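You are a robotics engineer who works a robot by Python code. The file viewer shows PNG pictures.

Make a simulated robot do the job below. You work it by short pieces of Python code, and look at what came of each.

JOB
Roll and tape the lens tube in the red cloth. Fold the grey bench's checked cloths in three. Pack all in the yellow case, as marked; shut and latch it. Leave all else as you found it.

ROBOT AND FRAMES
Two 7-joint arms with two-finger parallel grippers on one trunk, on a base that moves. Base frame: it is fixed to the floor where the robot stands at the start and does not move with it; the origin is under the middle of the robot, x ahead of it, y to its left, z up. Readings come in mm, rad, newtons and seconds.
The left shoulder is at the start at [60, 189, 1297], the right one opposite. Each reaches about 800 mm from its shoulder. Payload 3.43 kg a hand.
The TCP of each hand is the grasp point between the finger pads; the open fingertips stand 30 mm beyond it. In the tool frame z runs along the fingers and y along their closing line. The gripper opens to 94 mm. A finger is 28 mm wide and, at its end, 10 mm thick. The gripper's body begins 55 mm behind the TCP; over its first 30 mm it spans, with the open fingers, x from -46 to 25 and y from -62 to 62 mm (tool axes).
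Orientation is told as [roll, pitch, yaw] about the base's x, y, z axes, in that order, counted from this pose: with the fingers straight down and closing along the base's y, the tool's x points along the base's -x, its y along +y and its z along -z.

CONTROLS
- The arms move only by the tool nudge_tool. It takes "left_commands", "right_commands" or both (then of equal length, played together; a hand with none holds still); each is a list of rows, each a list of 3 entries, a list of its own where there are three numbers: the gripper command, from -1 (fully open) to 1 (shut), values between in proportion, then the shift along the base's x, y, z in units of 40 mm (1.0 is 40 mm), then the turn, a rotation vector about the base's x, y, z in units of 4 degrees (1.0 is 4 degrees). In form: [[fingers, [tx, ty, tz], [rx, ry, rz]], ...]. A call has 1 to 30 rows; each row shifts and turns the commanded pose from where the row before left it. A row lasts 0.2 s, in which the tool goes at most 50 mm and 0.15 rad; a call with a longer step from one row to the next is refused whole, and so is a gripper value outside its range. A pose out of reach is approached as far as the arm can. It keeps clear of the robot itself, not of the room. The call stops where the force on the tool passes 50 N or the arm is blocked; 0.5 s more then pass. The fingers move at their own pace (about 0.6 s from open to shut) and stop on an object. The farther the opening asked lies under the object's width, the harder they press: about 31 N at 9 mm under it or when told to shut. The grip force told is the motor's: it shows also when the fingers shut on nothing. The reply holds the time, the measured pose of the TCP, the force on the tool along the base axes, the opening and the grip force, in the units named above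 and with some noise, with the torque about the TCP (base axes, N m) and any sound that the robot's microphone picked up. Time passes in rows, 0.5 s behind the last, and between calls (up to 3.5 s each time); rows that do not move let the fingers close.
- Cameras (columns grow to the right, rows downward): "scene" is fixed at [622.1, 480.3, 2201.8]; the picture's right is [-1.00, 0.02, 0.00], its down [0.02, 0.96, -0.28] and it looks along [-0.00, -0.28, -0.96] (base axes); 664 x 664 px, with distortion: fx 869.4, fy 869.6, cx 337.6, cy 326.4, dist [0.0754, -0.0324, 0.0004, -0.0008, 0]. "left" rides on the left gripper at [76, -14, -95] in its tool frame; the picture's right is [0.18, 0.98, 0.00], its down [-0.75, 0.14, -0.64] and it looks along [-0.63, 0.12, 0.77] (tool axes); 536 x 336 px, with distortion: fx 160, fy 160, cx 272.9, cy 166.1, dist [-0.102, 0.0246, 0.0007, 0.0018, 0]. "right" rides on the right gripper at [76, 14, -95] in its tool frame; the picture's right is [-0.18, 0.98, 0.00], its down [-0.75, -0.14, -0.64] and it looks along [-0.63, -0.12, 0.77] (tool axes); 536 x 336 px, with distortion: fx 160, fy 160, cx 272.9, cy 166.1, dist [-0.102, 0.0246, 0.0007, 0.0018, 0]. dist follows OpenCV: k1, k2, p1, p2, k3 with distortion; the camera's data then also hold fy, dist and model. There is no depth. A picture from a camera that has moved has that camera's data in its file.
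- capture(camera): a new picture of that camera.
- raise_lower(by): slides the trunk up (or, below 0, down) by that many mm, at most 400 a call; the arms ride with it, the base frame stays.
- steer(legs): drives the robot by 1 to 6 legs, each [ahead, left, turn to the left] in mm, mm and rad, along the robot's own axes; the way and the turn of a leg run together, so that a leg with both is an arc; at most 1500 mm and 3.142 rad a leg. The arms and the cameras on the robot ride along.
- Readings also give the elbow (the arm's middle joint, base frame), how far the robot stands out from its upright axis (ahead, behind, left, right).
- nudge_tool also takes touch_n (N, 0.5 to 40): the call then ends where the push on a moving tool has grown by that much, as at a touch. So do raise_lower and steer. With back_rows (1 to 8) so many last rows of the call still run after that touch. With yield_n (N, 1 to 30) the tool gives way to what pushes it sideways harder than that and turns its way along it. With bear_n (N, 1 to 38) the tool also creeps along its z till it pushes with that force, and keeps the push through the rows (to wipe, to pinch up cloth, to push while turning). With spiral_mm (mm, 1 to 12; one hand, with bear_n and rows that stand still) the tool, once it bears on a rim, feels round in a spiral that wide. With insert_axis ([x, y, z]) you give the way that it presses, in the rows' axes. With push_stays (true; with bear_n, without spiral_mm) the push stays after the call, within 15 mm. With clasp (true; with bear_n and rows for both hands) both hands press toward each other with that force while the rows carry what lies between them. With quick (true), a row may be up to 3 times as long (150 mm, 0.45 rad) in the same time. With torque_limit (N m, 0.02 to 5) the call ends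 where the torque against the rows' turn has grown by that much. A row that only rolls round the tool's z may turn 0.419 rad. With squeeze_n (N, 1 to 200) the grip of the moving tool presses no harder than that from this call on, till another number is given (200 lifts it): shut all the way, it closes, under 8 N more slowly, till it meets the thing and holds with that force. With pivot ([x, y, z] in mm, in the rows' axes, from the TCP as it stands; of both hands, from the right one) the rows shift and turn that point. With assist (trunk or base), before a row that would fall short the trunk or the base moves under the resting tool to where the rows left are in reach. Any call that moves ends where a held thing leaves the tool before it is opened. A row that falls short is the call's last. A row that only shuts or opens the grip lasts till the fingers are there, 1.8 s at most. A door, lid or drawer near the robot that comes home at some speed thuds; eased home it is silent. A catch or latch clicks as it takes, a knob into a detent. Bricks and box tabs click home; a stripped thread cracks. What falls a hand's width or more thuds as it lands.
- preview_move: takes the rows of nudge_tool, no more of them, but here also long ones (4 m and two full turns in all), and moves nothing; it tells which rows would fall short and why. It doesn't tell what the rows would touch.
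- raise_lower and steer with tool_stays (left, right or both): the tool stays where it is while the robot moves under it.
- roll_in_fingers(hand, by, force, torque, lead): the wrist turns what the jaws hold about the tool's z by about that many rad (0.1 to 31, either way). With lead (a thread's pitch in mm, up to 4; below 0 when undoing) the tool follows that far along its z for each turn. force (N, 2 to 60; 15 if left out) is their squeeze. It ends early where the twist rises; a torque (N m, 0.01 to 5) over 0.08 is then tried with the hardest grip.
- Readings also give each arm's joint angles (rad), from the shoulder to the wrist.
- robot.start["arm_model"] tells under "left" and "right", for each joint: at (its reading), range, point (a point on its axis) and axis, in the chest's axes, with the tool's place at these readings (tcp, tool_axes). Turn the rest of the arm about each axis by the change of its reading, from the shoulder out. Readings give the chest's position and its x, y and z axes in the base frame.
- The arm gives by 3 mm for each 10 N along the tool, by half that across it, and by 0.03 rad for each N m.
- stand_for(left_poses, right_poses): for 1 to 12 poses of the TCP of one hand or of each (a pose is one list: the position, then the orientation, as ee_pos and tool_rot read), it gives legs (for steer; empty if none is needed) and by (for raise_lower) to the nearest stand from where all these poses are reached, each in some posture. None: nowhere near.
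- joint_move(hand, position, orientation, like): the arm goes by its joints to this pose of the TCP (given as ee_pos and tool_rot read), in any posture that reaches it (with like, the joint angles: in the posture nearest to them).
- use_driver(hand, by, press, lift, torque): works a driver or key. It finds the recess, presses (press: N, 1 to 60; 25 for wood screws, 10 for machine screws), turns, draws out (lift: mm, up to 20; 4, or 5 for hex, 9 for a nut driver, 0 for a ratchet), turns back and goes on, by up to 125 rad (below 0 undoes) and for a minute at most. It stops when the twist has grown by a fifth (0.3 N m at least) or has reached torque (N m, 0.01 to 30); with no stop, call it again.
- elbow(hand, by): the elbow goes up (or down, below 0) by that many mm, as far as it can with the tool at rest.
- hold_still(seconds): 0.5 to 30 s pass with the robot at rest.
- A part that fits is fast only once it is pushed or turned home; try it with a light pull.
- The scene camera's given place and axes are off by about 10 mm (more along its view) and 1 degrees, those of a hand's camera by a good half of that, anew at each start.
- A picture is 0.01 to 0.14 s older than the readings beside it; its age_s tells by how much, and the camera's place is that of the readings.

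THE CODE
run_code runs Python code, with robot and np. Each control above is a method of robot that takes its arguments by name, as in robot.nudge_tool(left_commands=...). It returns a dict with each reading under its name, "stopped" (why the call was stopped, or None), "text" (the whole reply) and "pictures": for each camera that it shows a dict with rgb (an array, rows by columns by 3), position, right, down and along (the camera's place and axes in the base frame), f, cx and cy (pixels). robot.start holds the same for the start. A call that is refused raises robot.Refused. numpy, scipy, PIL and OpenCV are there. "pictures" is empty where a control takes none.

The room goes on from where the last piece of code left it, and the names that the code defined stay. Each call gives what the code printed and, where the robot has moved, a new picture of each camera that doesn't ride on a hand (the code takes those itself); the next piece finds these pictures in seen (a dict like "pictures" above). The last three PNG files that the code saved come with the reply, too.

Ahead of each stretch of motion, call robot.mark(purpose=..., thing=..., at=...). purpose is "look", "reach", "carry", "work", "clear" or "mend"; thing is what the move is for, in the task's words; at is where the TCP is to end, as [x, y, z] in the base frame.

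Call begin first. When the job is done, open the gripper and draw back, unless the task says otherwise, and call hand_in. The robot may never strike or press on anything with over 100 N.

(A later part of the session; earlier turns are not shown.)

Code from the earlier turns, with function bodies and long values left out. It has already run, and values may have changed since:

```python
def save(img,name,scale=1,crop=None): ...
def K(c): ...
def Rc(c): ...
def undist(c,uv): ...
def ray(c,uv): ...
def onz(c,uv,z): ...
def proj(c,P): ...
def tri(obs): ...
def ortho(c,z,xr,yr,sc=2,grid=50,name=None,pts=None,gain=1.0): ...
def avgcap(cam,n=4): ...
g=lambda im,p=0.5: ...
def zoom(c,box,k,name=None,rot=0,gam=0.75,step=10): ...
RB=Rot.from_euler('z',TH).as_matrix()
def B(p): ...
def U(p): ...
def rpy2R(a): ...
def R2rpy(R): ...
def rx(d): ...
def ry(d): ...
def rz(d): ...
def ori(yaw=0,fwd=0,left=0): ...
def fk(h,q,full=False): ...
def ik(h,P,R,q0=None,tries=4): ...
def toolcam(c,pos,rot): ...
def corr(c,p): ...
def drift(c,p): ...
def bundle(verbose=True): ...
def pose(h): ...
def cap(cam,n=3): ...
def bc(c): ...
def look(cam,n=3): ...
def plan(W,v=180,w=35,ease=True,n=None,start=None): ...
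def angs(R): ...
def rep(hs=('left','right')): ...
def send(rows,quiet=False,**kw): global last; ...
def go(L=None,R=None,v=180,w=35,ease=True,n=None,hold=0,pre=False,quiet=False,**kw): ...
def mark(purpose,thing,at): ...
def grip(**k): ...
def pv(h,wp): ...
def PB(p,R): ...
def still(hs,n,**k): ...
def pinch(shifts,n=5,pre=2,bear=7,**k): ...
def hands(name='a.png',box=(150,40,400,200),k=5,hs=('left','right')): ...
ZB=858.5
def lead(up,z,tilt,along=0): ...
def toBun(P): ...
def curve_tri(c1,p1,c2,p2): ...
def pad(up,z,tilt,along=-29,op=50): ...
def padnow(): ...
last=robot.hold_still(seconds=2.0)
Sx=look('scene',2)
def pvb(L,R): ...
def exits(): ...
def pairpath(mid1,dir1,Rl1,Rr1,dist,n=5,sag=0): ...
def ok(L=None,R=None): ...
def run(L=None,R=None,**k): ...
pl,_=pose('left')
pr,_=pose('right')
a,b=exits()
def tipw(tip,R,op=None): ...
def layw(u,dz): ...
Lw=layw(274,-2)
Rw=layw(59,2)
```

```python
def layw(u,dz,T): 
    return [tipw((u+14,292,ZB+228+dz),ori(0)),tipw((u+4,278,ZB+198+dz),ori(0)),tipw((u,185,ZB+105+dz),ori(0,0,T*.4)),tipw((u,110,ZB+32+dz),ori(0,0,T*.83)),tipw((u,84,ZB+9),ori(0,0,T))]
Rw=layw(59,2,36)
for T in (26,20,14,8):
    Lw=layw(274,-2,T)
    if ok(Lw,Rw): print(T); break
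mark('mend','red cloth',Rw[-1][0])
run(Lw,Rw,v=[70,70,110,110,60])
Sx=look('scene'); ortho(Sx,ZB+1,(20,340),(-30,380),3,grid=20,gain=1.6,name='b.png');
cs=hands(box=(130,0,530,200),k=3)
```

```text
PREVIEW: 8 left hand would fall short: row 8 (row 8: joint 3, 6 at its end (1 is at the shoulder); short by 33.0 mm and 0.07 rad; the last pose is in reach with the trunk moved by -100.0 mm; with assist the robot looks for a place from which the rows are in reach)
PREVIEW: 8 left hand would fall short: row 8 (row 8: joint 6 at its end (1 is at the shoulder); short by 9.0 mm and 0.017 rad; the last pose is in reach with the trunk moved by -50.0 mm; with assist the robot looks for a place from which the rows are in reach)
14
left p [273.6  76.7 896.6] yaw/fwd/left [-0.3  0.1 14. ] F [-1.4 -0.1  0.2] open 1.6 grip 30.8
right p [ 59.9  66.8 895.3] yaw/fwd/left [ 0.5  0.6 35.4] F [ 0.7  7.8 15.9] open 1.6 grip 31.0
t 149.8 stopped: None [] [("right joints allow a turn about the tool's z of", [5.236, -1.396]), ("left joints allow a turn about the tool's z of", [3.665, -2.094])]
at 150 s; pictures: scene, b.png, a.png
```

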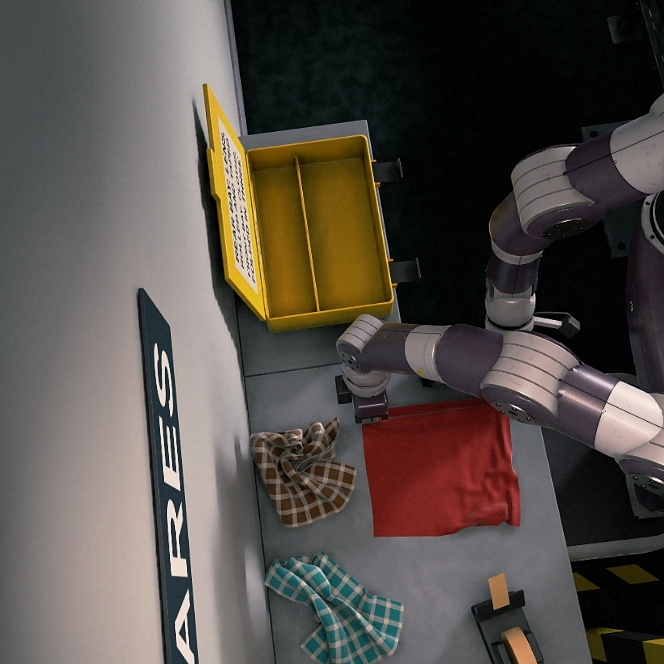

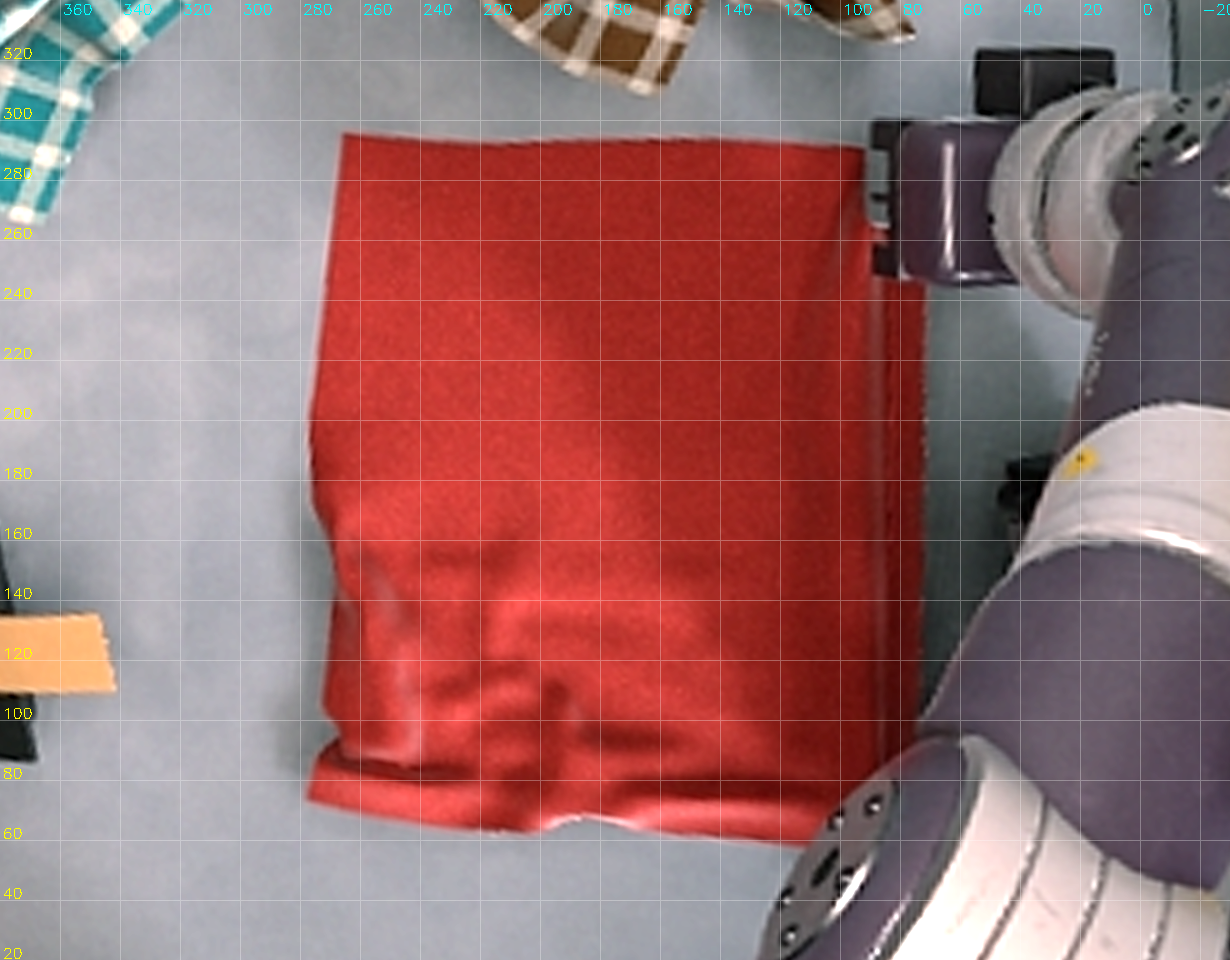

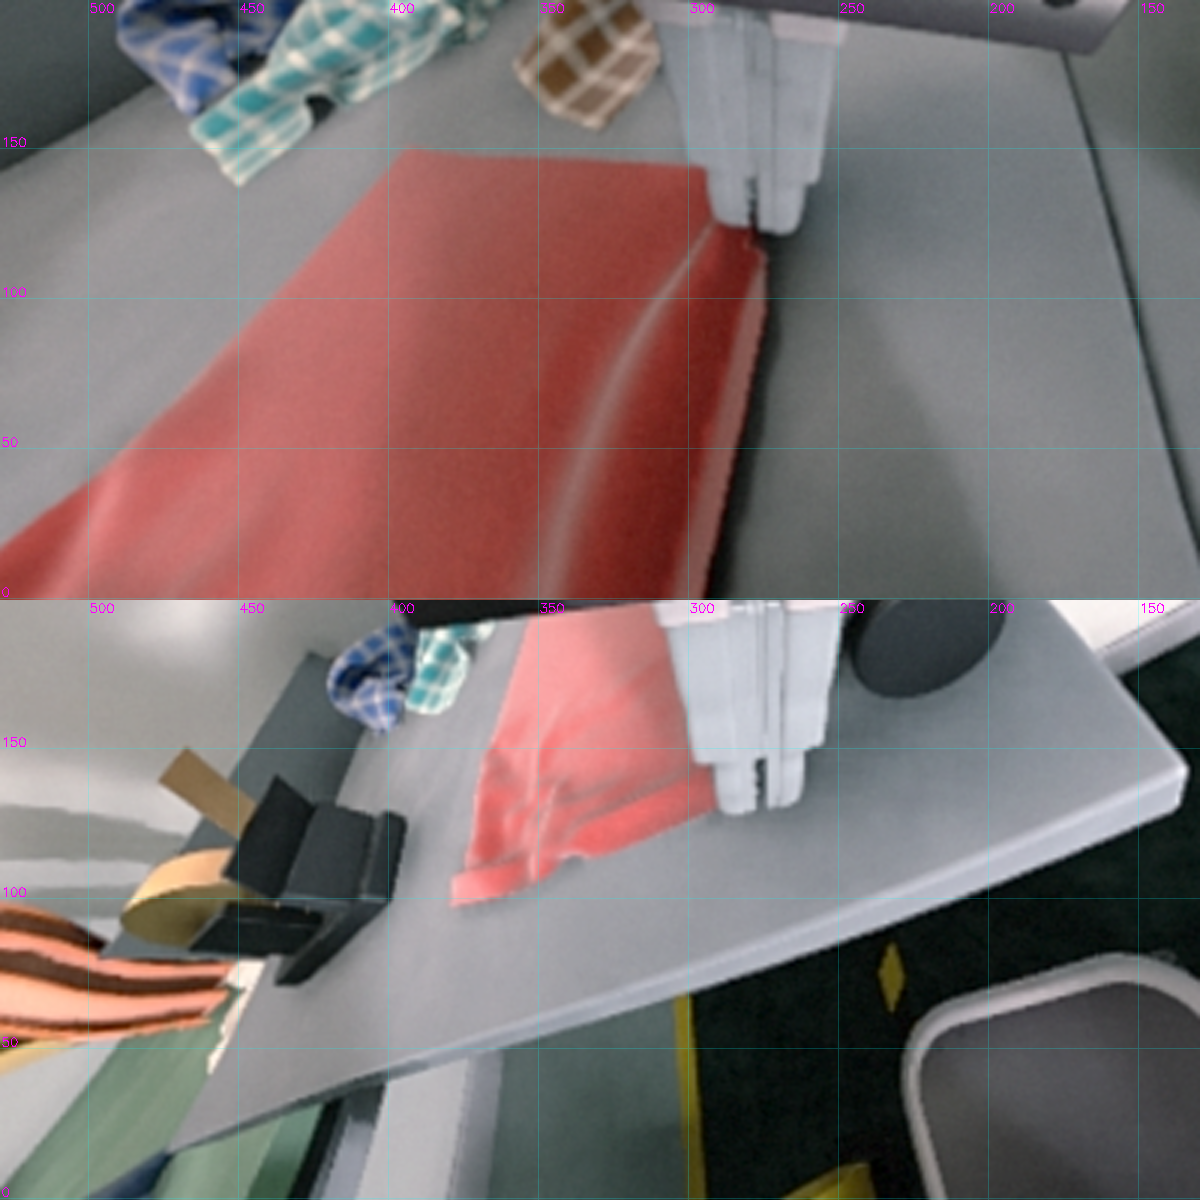

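```python
mark('clear','red cloth',(110,30,950))
run([tipw((274,84,ZB+9),ori(0,0,14)),tipw((274,82,ZB+8),ori(0,0,14),18),tipw((272,74,ZB+45),ori(0,0,10),22)],
    [tipw((60,85,ZB+10),ori(0,0,20)),tipw((60,83,ZB+9),ori(0,0,18),18),tipw((62,72,ZB+58),ori(0,0,12),30)],v=[30,8,70],w=30)
cs=hands(box=(130,0,530,200),k=3)
```

```text
left p [272.9  69.3 933.3] yaw/fwd/left [ 0.  -0.  10.3] F [ 0.6 -0.4  0.5] open 22.0 grip 0.0
right p [ 60.7  65.7 941.4] yaw/fwd/left [-0.9 -0.7 12.6] F [0.3 0.2 0.3] open 29.5 grip 0.0
t 152.9 stopped: None [] [("right joints allow a turn about the tool's z of", [4.363, -2.094]), ("left joints allow a turn about the tool's z of", [3.665, -2.094])]
at 153 s; pictures: scene, a.png
```

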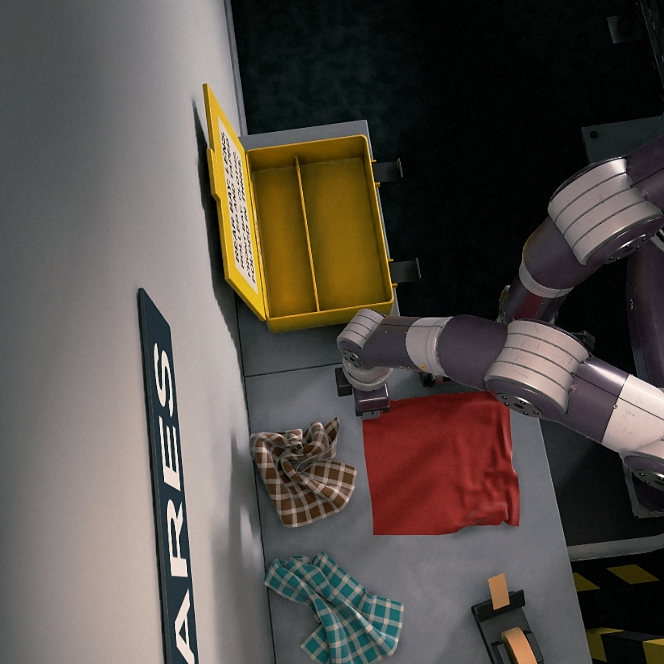

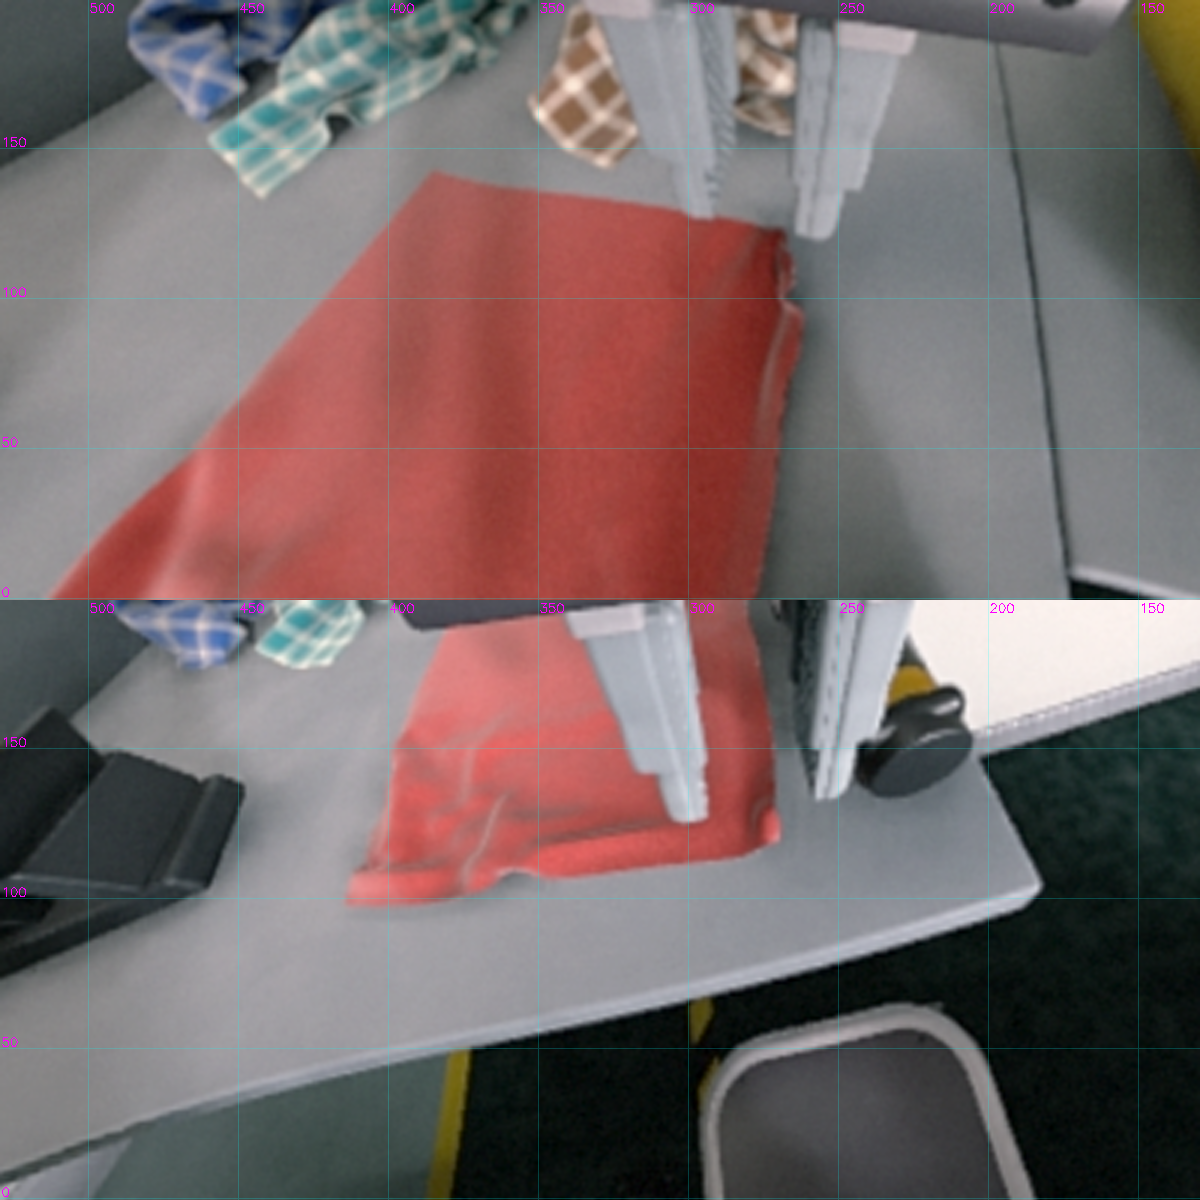

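```python
mark('reach','lens tube',(120,22,945))
run([((255,130,985),ori(10),22),((160,255,1020),ori(35)),((85,290,1030),ori(45))],[((72,55,955),ori(0,0,6),45),((105,30,955),ori(0),60),((118,22,945),None,62)],v=170)
Sx=look('scene'); cr=look('right'); cl=look('left')
ortho(Sx,ZB+1,(20,340),(-30,340),3,grid=20,gain=1.6,name='b.png');
save(np.hstack([ortho(cr,ZB+22,(30,220),(-30,80),4,grid=10),ortho(cl,ZB+1,(30,220),(200,320),4,grid=10)]),'a.png')
```

```text
left p [  85.9  289.2 1030.2] yaw/fwd/left [44.7  0.4 -0. ] F [0.6 0.3 0.4] open 22.0 grip 0.1
right p [117.5  22.  945.2] yaw/fwd/left [0.1 0.3 0.1] F [0.1 0.2 0.1] open 61.6 grip 0.0
t 156.4 stopped: None [] [("right joints allow a turn about the tool's z of", [5.585, -6.109]), ("left joints allow a turn about the tool's z of", [6.283, -4.887])]
at 156 s; pictures: scene, b.png, a.png
```

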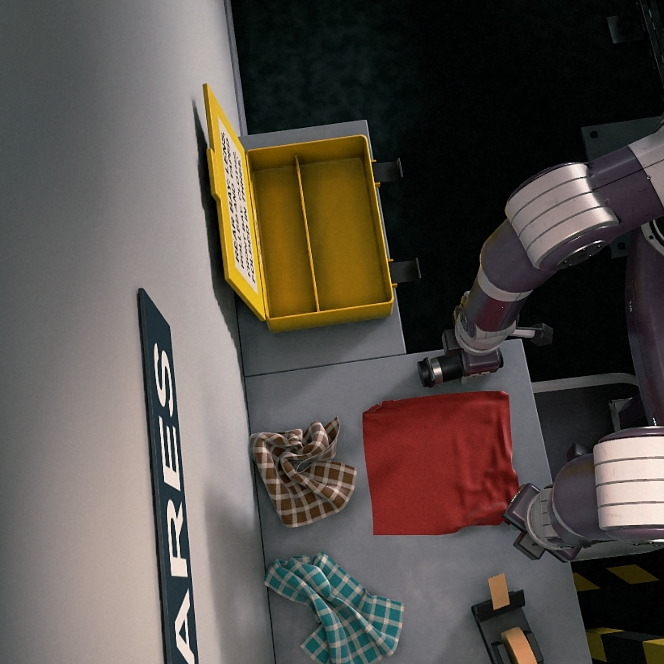

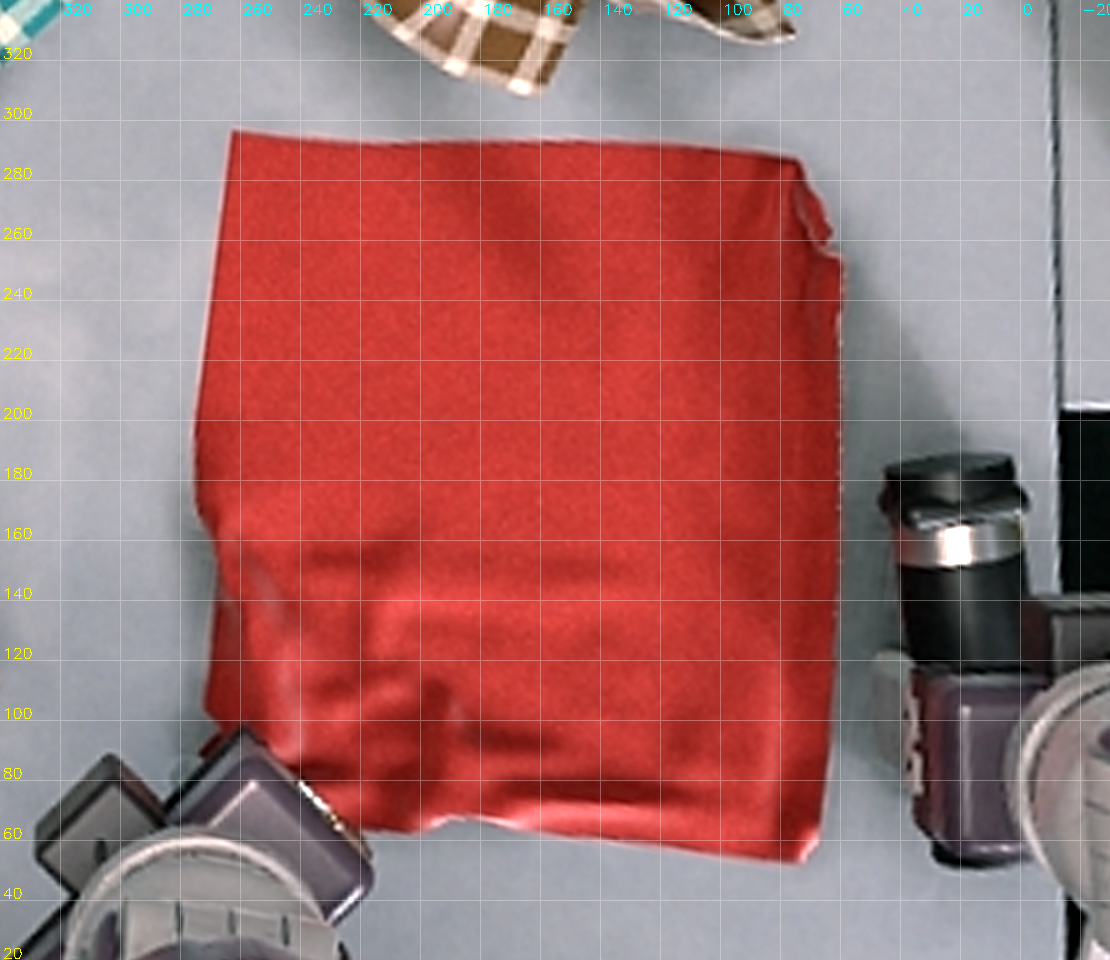

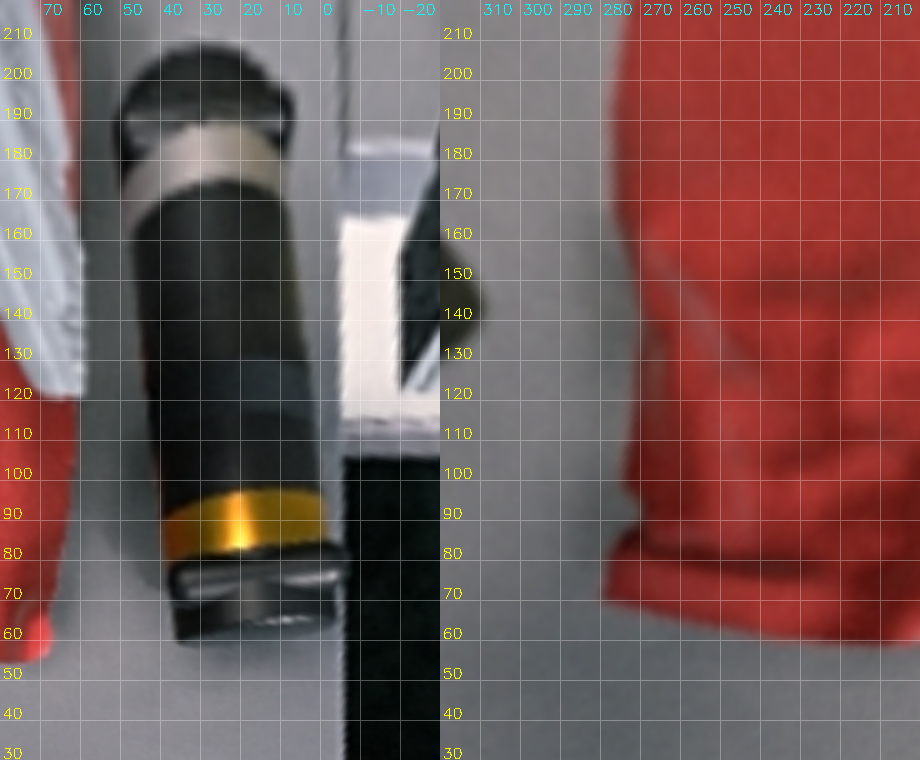

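```python
mark('reach','lens tube',(126,24.5,898))
run(R=[((126,24.5,925),ori(6.5),60),((126,24.5,898),None,58)],v=80,quiet=True)
grip(right=0,squeeze_n=22)
mark('carry','lens tube',(136,171,899))
run(R=[((127,30,935),ori(12)),((132,100,950),ori(50)),((136,165,925),ori(86.5)),((136,171,905),)],v=[100,170,170,80],w=42,quiet=True)
go(R=[((136,171,893),)],v=16,ease=False,touch_n=2.5)
```

```text
right p [126.9  24.6 898.5] yaw/fwd/left [ 6.4 -0.3 -0. ] F [-0.3 -0.6 -0.1] open 41.4 grip 19.1
t 159.3 stopped: None [] [('left_mean force', [0.6, 0.33, 0.21]), ('right_mean force', [0.04, -0.11, -0.01]), ("right joints allow a turn about the tool's z of", [5.585, -5.934])]
right p [137.1 173.2 898.8] yaw/fwd/left [86.7  2.2  1.4] F [ 0.3  0.2 -2.4] open 41.2 grip 18.5
t 166.7 stopped: stopped in row 5 (right hand): the force on the tool changed by as much as was asked; the commanded pose now lies on the row's line, as far along as the tool got [] [("right joints allow a turn about the tool's z of", [6.283, -2.269]), ('stopped in row 5 (right hand)', "the force on the tool changed by as much as was asked; the commanded pose now lies on the row's line, as far along as the tool got")]
at 167 s; pictures: scene
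```

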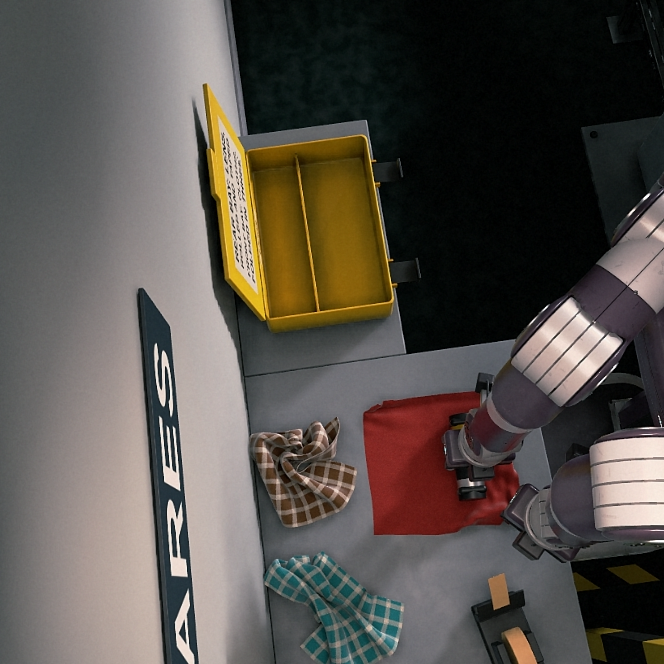

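```python
grip(right=60,squeeze_n=200,quiet=True)
mark('reach','red cloth',(68,79,915))
run([((86,286,1025),),((82,272,975),ori(37)),((80,265,915),ori(35))],[((136,171,950),ori(88),60),((85,100,955),ori(118),35),((68,79,915),ori(130),22)],v=[110,150,110],w=42)
Sx=look('scene'); cr=look('right'); cl=look('left')
save(np.hstack([ortho(cl,ZB+1.5,(40,130),(220,310),8,grid=10),ortho(cr,ZB+1.5,(30,120),(40,130),8,grid=10)]),'a.png')
```

```text
PREVIEW: 7 right hand would fall short: row 1 (row 1: joint 7 at its end (1 is at the shoulder); short by 31.0 mm and 0.035 rad; another posture of the arm reaches the last pose; with assist the robot looks for a place from which the rows are in reach)
Traceback (most recent call last):
  File "code61", line 4, in <module>
    run([((86,286,1025),),((82,272,975),ori(37)),((80,265,915),ori(35))],[((136,171,950),ori(88),60),((85,100,955),ori(118),35),((68,79,915),ori(130),22)],v=[110,150,110],w=42)
    ~~~^^^^^^^^^^^^^^^^^^^^^^^^^^^^^^^^^^^^^^^^^^^^^^^^^^^^^^^^^^^^^^^^^^^^^^^^^^^^^^^^^^^^^^^^^^^^^^^^^^^^^^^^^^^^^^^^^^^^^^^^^^^^^^^^^^^^^^^^^^^^^^^^^^^^^^^^^^^^^^^^^^^^^^^^^
  File "code54", line 7, in run
    if not ok(L,R): raise RuntimeError('preview')
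                    ^^^^^^^^^^^^^^^^^^^^^^^^^^^^^
RuntimeError: preview
at 168 s; pictures: scene
```

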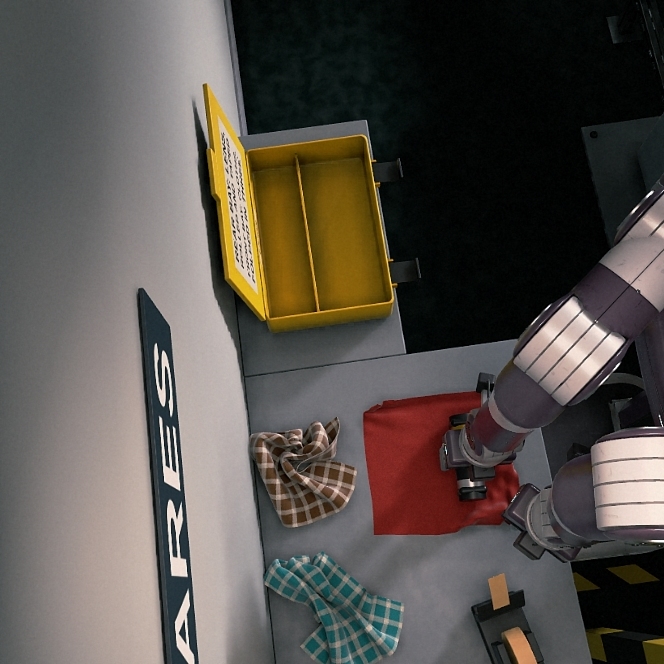

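```python
print(last['right_joint angles'],last['left_joint angles']); rep()
for yaw,z in ((86,950),(80,950),(70,950)):
    print(yaw,pv('right',[((136,171,z),ori(yaw))]))
```

```text
[-0.674, 1.176, 0.222, 1.686, 2.171, -0.012, -3.023] [-0.138, 0.581, 0.417, 2.278, 0.0, -0.141, 0.93]
left p [  85.4  289.8 1030. ] yaw/fwd/left [44.7  0.4 -0. ] F [0.4 0.2 0.1] open 22.0 grip 0.0
right p [136.8 172.5 899.4] yaw/fwd/left [86.7  2.5  1.2] F [0.1 0.1 0.1] open 60.3 grip 0.1
t 168.3 stopped: None [] [('left_mean force', [0.39, 0.25, 0.21]), ('right_mean force', [0.19, 0.11, -0.97]), ("right joints allow a turn about the tool's z of", [6.283, -2.443])]
86 right hand would fall short: row 1, 2 (row 1: joint 7 at its end (1 is at the shoulder); short by 12.0 mm and 0.017 rad; another posture of the arm reaches the last pose; with assist the robot looks for a place from which the rows are in reach)
80 right hand would fall short: row 2 (row 2: joint 7 at its end (1 is at the shoulder); short by 26.0 mm and 0.07 rad; another posture of the arm reaches the last pose; with assist the robot looks for a place from which the rows are in reach)
70 right hand would fall short: row 2, 3 (row 2: joint 7 at its end (1 is at the shoulder); short by 17.0 mm and 0.105 rad; another posture of the arm reaches the last pose; with assist the robot looks for a place from which the rows are in reach)
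at 168 s; pictures: scene
```

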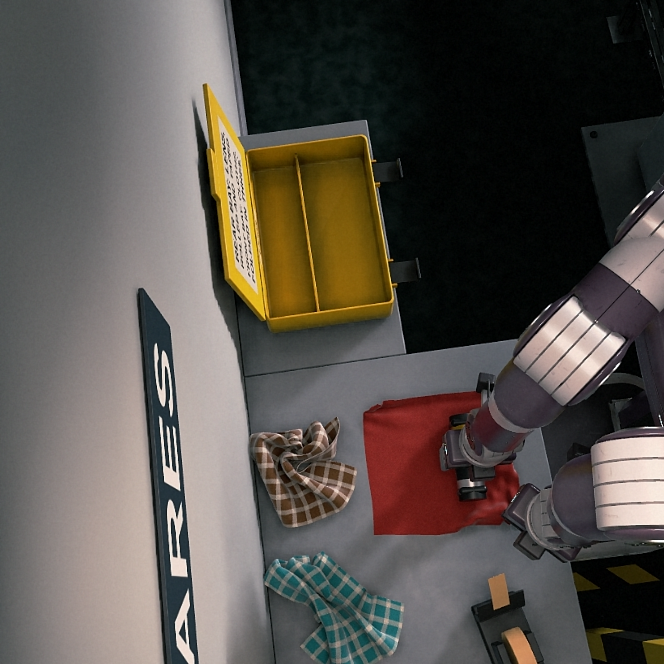

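```python
def chestT():
    A=np.array(last['chest axes']); return np.array(last['chest position']),A
def ikw(h,P,R,q0):
    c,A=chestT(); return ik(h,A@(B(P)-c),A@RB@R,q0,tries=1)
def jmove(h,P,R,q0):
    global last
    e,q=ikw(h,P,R,q0); print('like',e.round(1),q.round(2))
    last=robot.joint_move(hand=h,position=B(P).tolist(),orientation=R2rpy(RB@R).tolist(),like=q.tolist()); rep([h]); print(last[h+'_joint angles'])
mark('clear','lens tube',(137,172,975))
last=robot.raise_lower(by=75); rep(['right'])
mark('reach','red cloth',(68,79,985))
jmove('right',(70,79,990),ori(130),[-0.5,0.7,0.4,2.0,0,0.1,-1.8])
```

```text
right p [136.5 172.4 973.6] yaw/fwd/left [86.7  2.5  1.2] F [0.5 0.3 0. ] open 60.3 grip 0.0
t 169.8 stopped: None [] []
like 0.0 [-0.54  0.94  0.54  1.89 -0.   -0.23 -1.74]
right p [ 69.9  78.7 990.4] yaw/fwd/left [ 1.301e+02 -1.000e-01 -1.000e-01] F [ 0.4  0.1 -0.4] open 60.3 grip 0.1
t 172.3 stopped: None [] []
[-0.539, 0.941, 0.543, 1.888, 0.0, -0.232, -1.742]
at 172 s; pictures: scene
```

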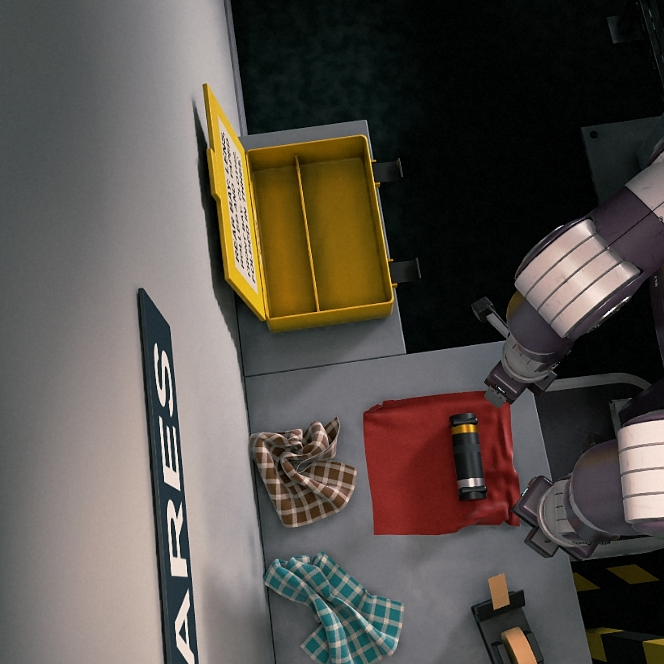

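```python
mark('reach','red cloth',(68,79,915))
run([((82,272,1040),ori(37)),((80,265,990),ori(35))],[((69,79,990),None,35),((68,79,990),None,22)],v=150,quiet=True)
last=robot.raise_lower(by=-75); rep()
Sx=look('scene'); cr=look('right'); cl=look('left')
save(np.hstack([ortho(cl,ZB+1.5,(40,130),(220,310),8,grid=10),ortho(cr,ZB+1.5,(30,120),(40,130),8,grid=10)]),'a.png')
ortho(Sx,ZB+23,(40,320),(30,320),3,grid=20,gain=1.5,name='b.png');
```

```text
left p [ 79.5 265.1 914.7] yaw/fwd/left [34.9 -0.1  0.1] F [ 0.3 -0.2  0.1] open 22.0 grip 0.1
right p [ 67.4  78.4 914.6] yaw/fwd/left [ 1.301e+02 -3.000e-01 -1.000e-01] F [ 0.3  0.2 -0.2] open 21.4 grip 0.1
t 175.7 stopped: None [] []
at 176 s; pictures: scene, a.png, b.png
```

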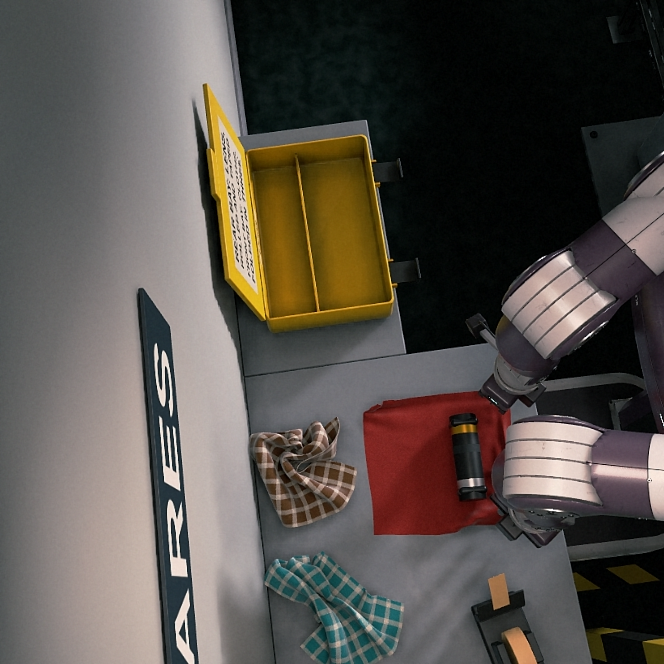

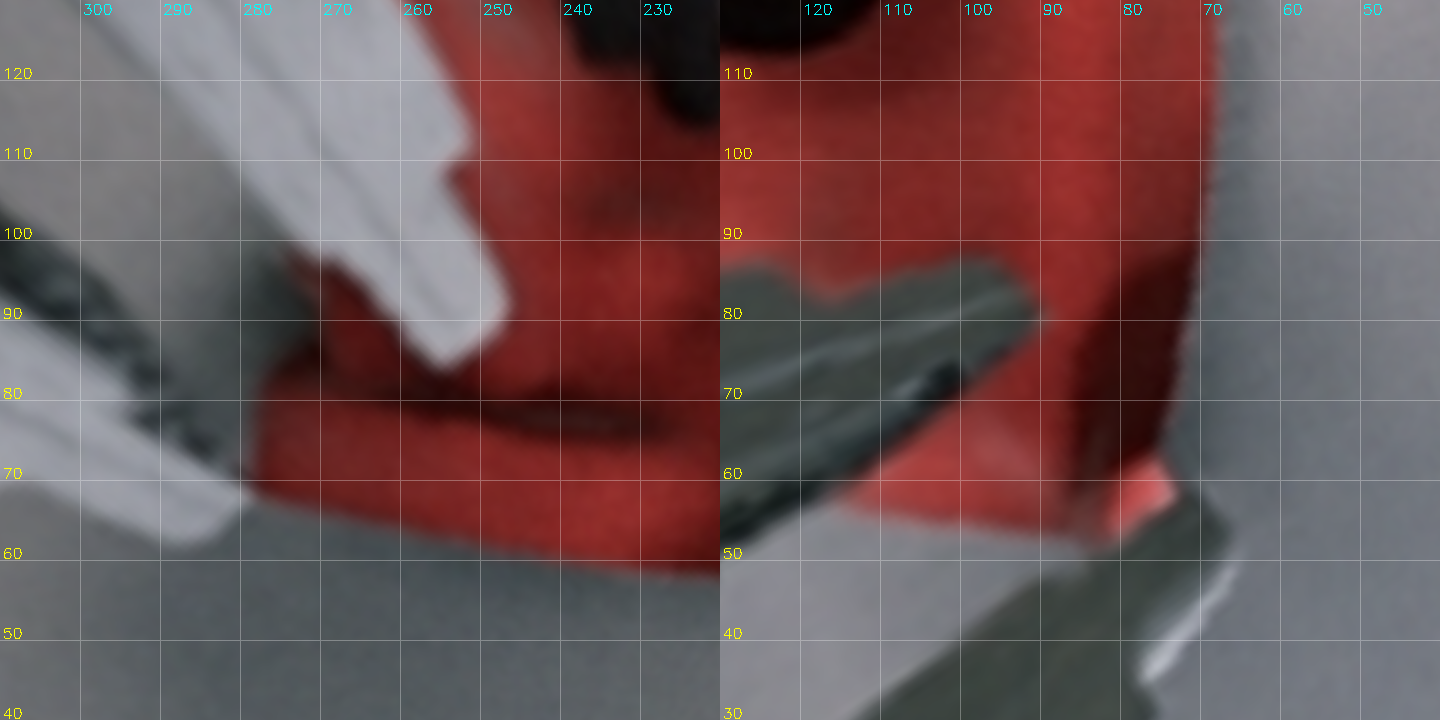

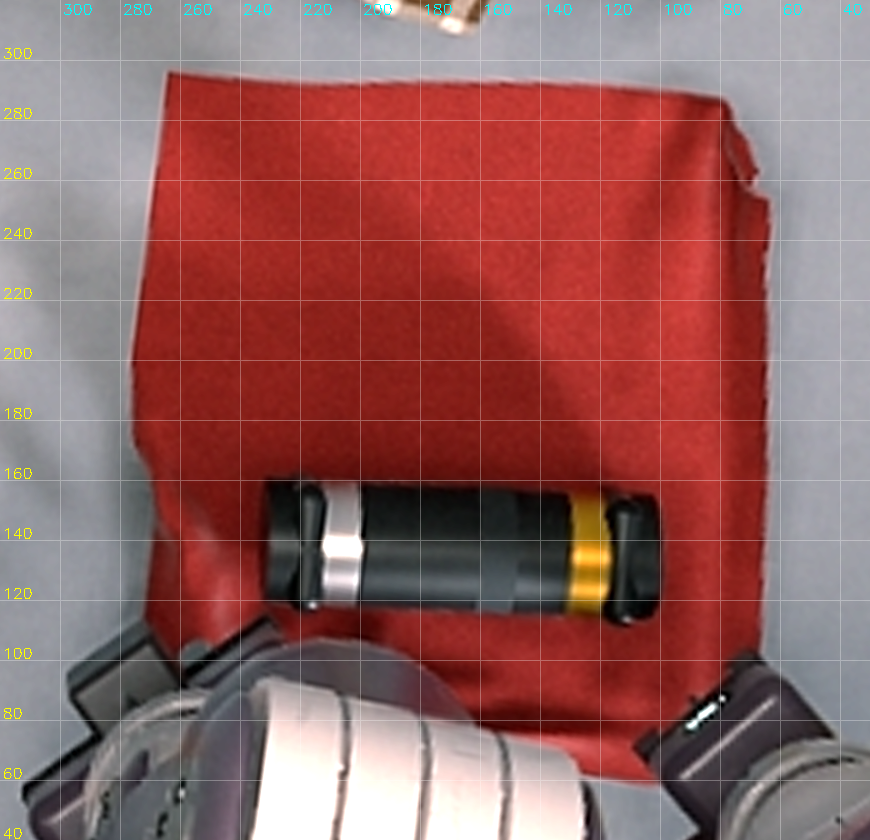

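```python
mark('reach','red cloth',(66,88,890))
run([((79,263.5,905),None,26),((79,263.5,893),)],[((66,88,905),None,26),((66,88,893),)],v=60,quiet=True)
still(['left','right'],3,bear_n=7)
c1={h:look(h,2) for h in ('left','right')}
pinch({'left':(0,0,0),'right':(0,0,0)},n=4,pre=1)
c2={h:look(h,2) for h in ('left','right')}
save(np.vstack([np.hstack([zoom(c[h],(220,70,340,170),6,rot=2,step=50) for c in (c1,c2)]) for h in ('left','right')]),'a.png')
```

```text
left p [ 78.6 263.4 889.6] yaw/fwd/left [34.9 -0.3  0.1] F [-1.   0.   9.4] open 24.8 grip 0.0
right p [ 66.   88.4 890.4] yaw/fwd/left [1.303e+02 2.000e-01 1.000e-01] F [0.5 0.1 4.9] open 23.9 grip 0.2
t 178.6 stopped: None [] [('left_mean force', [0.07, 0.19, 4.76]), ('right_mean force', [0.19, 0.18, 5.58]), ("left joints allow a turn about the tool's z of", [3.84, -2.094]), ("right joints allow a turn about the tool's z of", [4.712, -1.222])]
left p [ 78.8 263.2 889.5] yaw/fwd/left [34.9 -0.  -0.2] F [-2.2 -1.9 27.4] open 1.6 grip 30.4
right p [ 66.1  88.2 890.5] yaw/fwd/left [129.8  -0.2   0. ] F [0.7 0.8 1. ] open 0.7 grip 23.0
t 185.6 stopped: None [] [('left_mean force', [0.16, -0.17, 6.99]), ('right_mean force', [0.77, -0.17, 6.92]), ("left joints allow a turn about the tool's z of", [3.84, -2.094]), ("right joints allow a turn about the tool's z of", [4.712, -1.222])]
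at 186 s; pictures: scene, a.png
```

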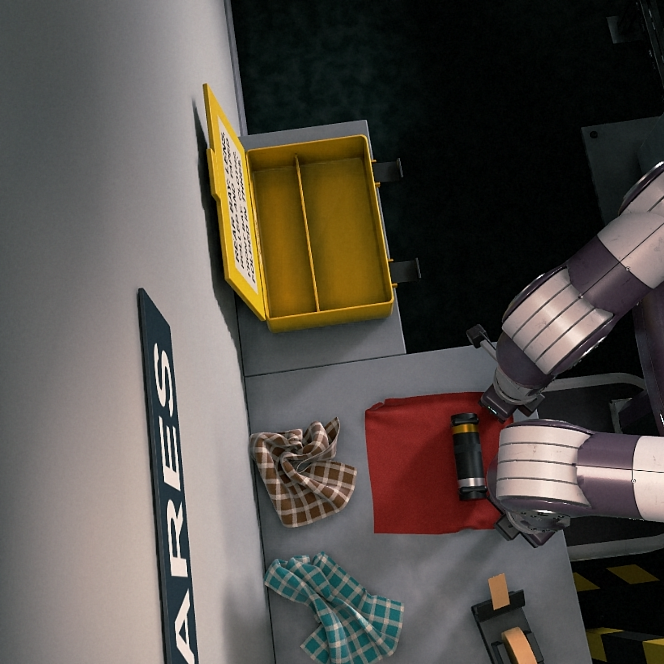

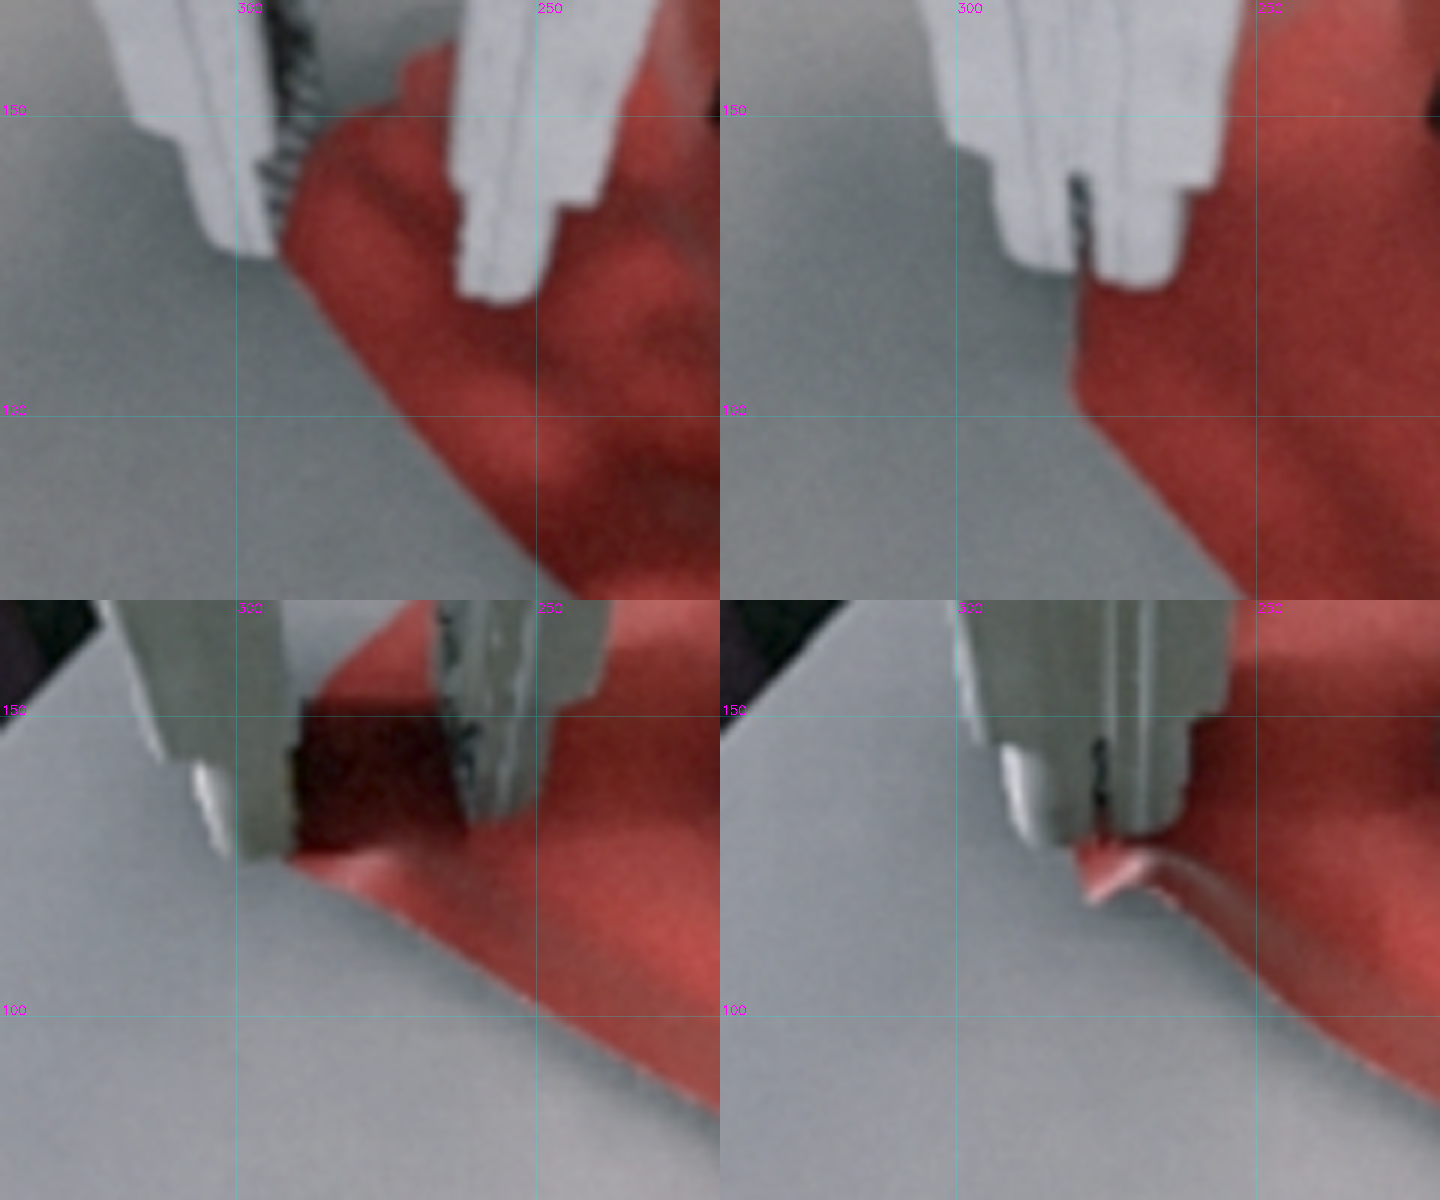

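```python
mark('work','red cloth',(70,87,912))
run([((81,264,912),)],[((69,87.5,912),)],v=45)
cs=hands(box=(200,50,360,170),k=6)
```

```text
left p [ 81.  264.6 910.6] yaw/fwd/left [34.9 -0.  -0.2] F [ 0.4 -0.7  0.3] open 1.6 grip 31.0
right p [ 69.6  87.9 909.8] yaw/fwd/left [ 1.298e+02 -2.000e-01  1.000e-01] F [ 0.3  0.5 -0.4] open 0.5 grip 22.9
t 187.8 stopped: None [] [("right joints allow a turn about the tool's z of", [4.712, -1.222]), ("left joints allow a turn about the tool's z of", [3.84, -2.094])]
at 188 s; pictures: scene, a.png
```

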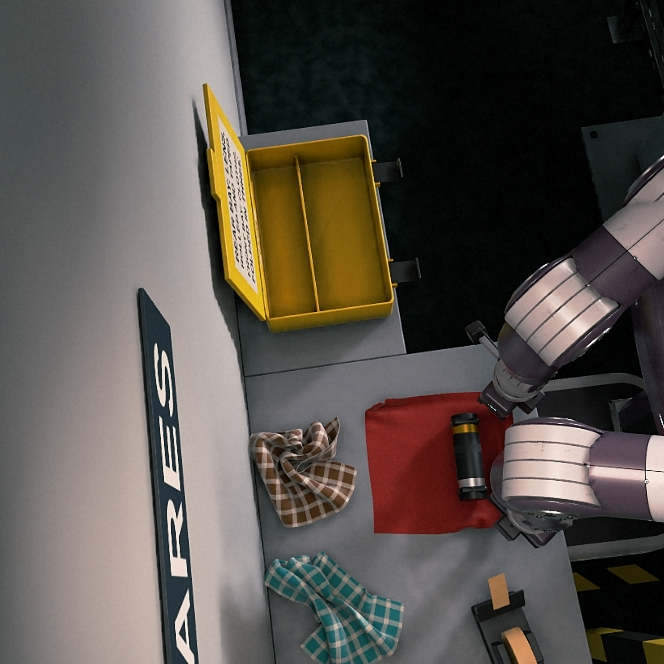

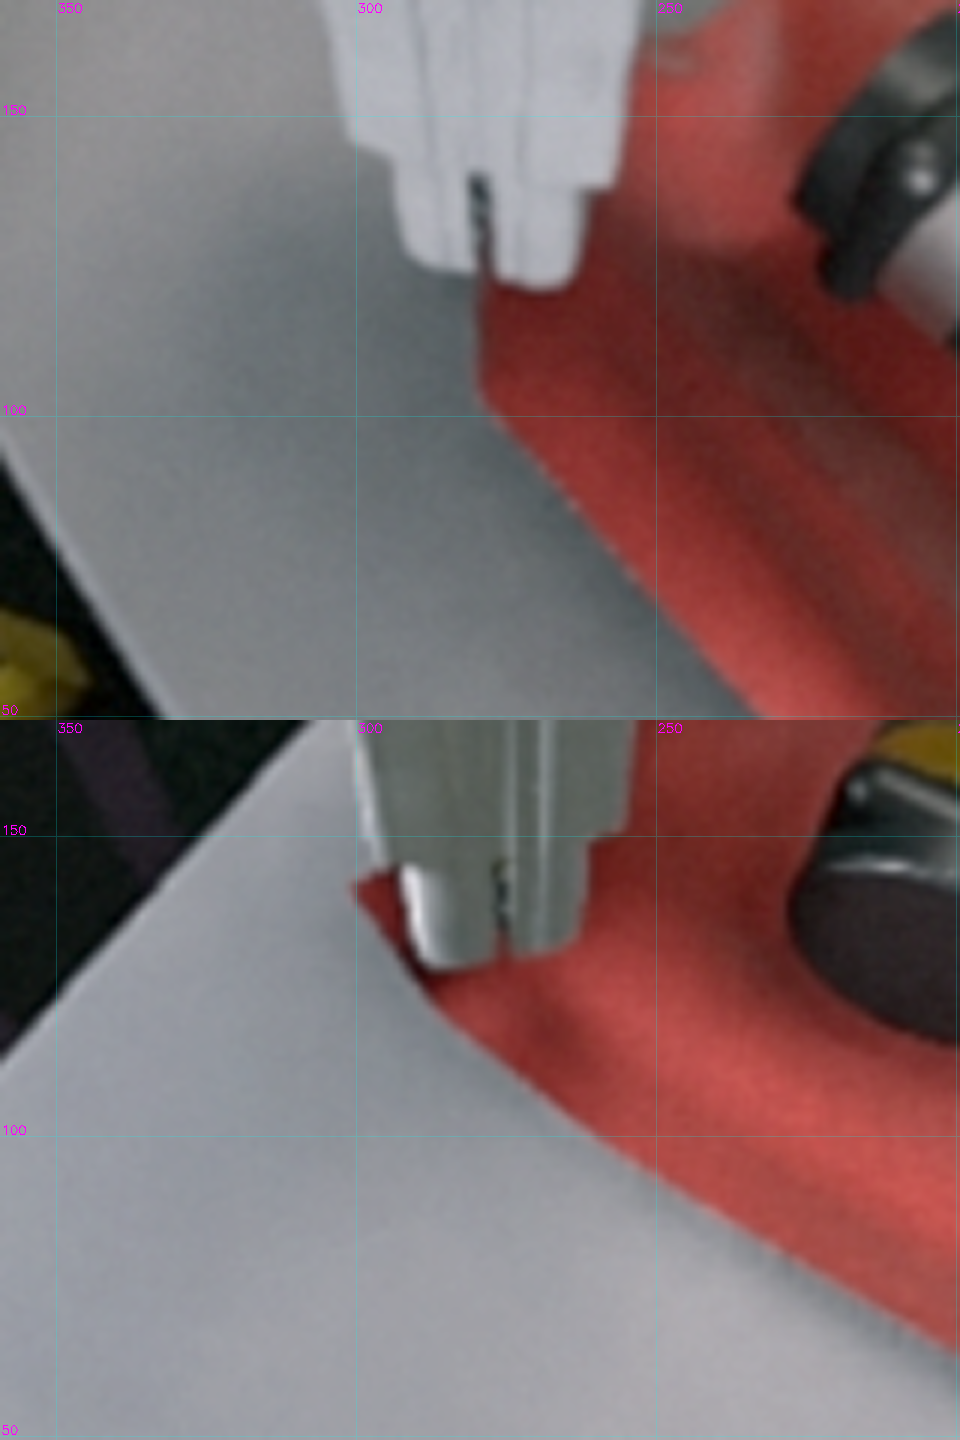

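```python
cr=cs['right']
c=onz(cr,(301,141.5),ZB+2); e1=onz(cr,(270,108),ZB+2); print(c,e1,np.degrees(np.arctan2(*(e1-c)[1::-1])))
ortho(cr,ZB+1.5,(20,130),(40,150),8,grid=10,name='a.png');
```

```text
[ 44.18401224  85.76822361 860.5       ] [ 88.66284755  71.13045376 860.5       ] -18.21612566096279
at 188 s; pictures: a.png
```

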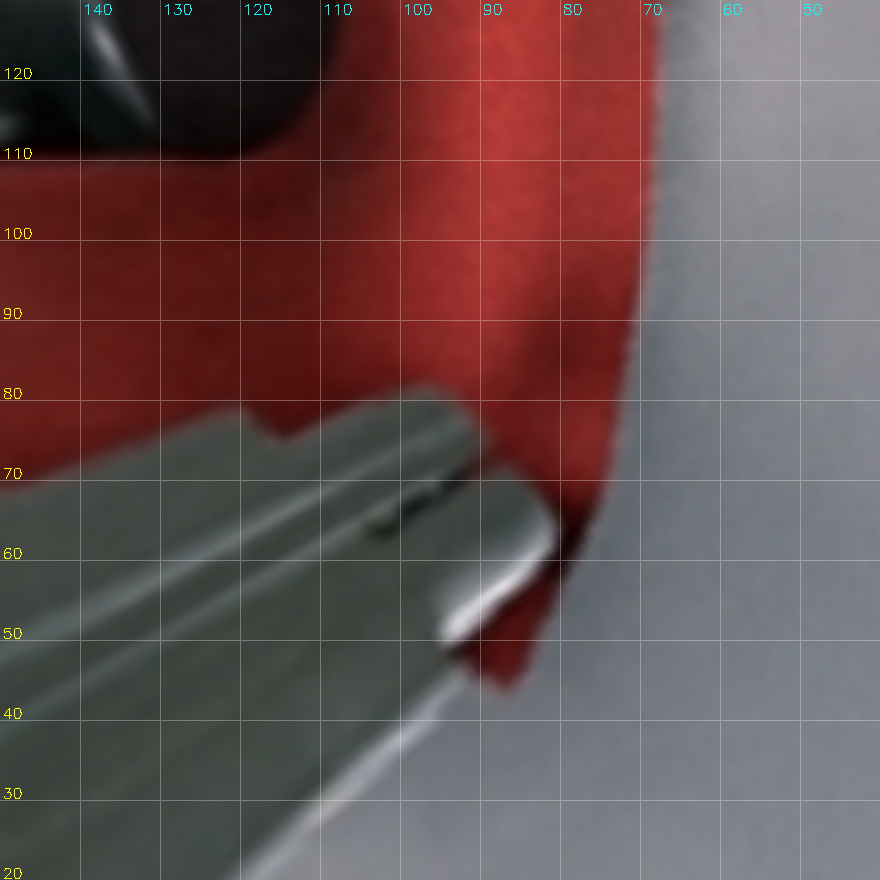

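```python
mark('mend','red cloth',(62,89,890))
run(R=[((62,89,908),None,28)],v=30,quiet=True,hold=1)
cr2=look('right',2)
ortho(cr2,ZB+1.5,(20,130),(40,150),8,grid=10,name='a.png'); zoom(cr2,(220,70,340,170),7,'b.png',rot=2,step=10);
```

```text
at 189 s; pictures: scene, a.png, b.png
```

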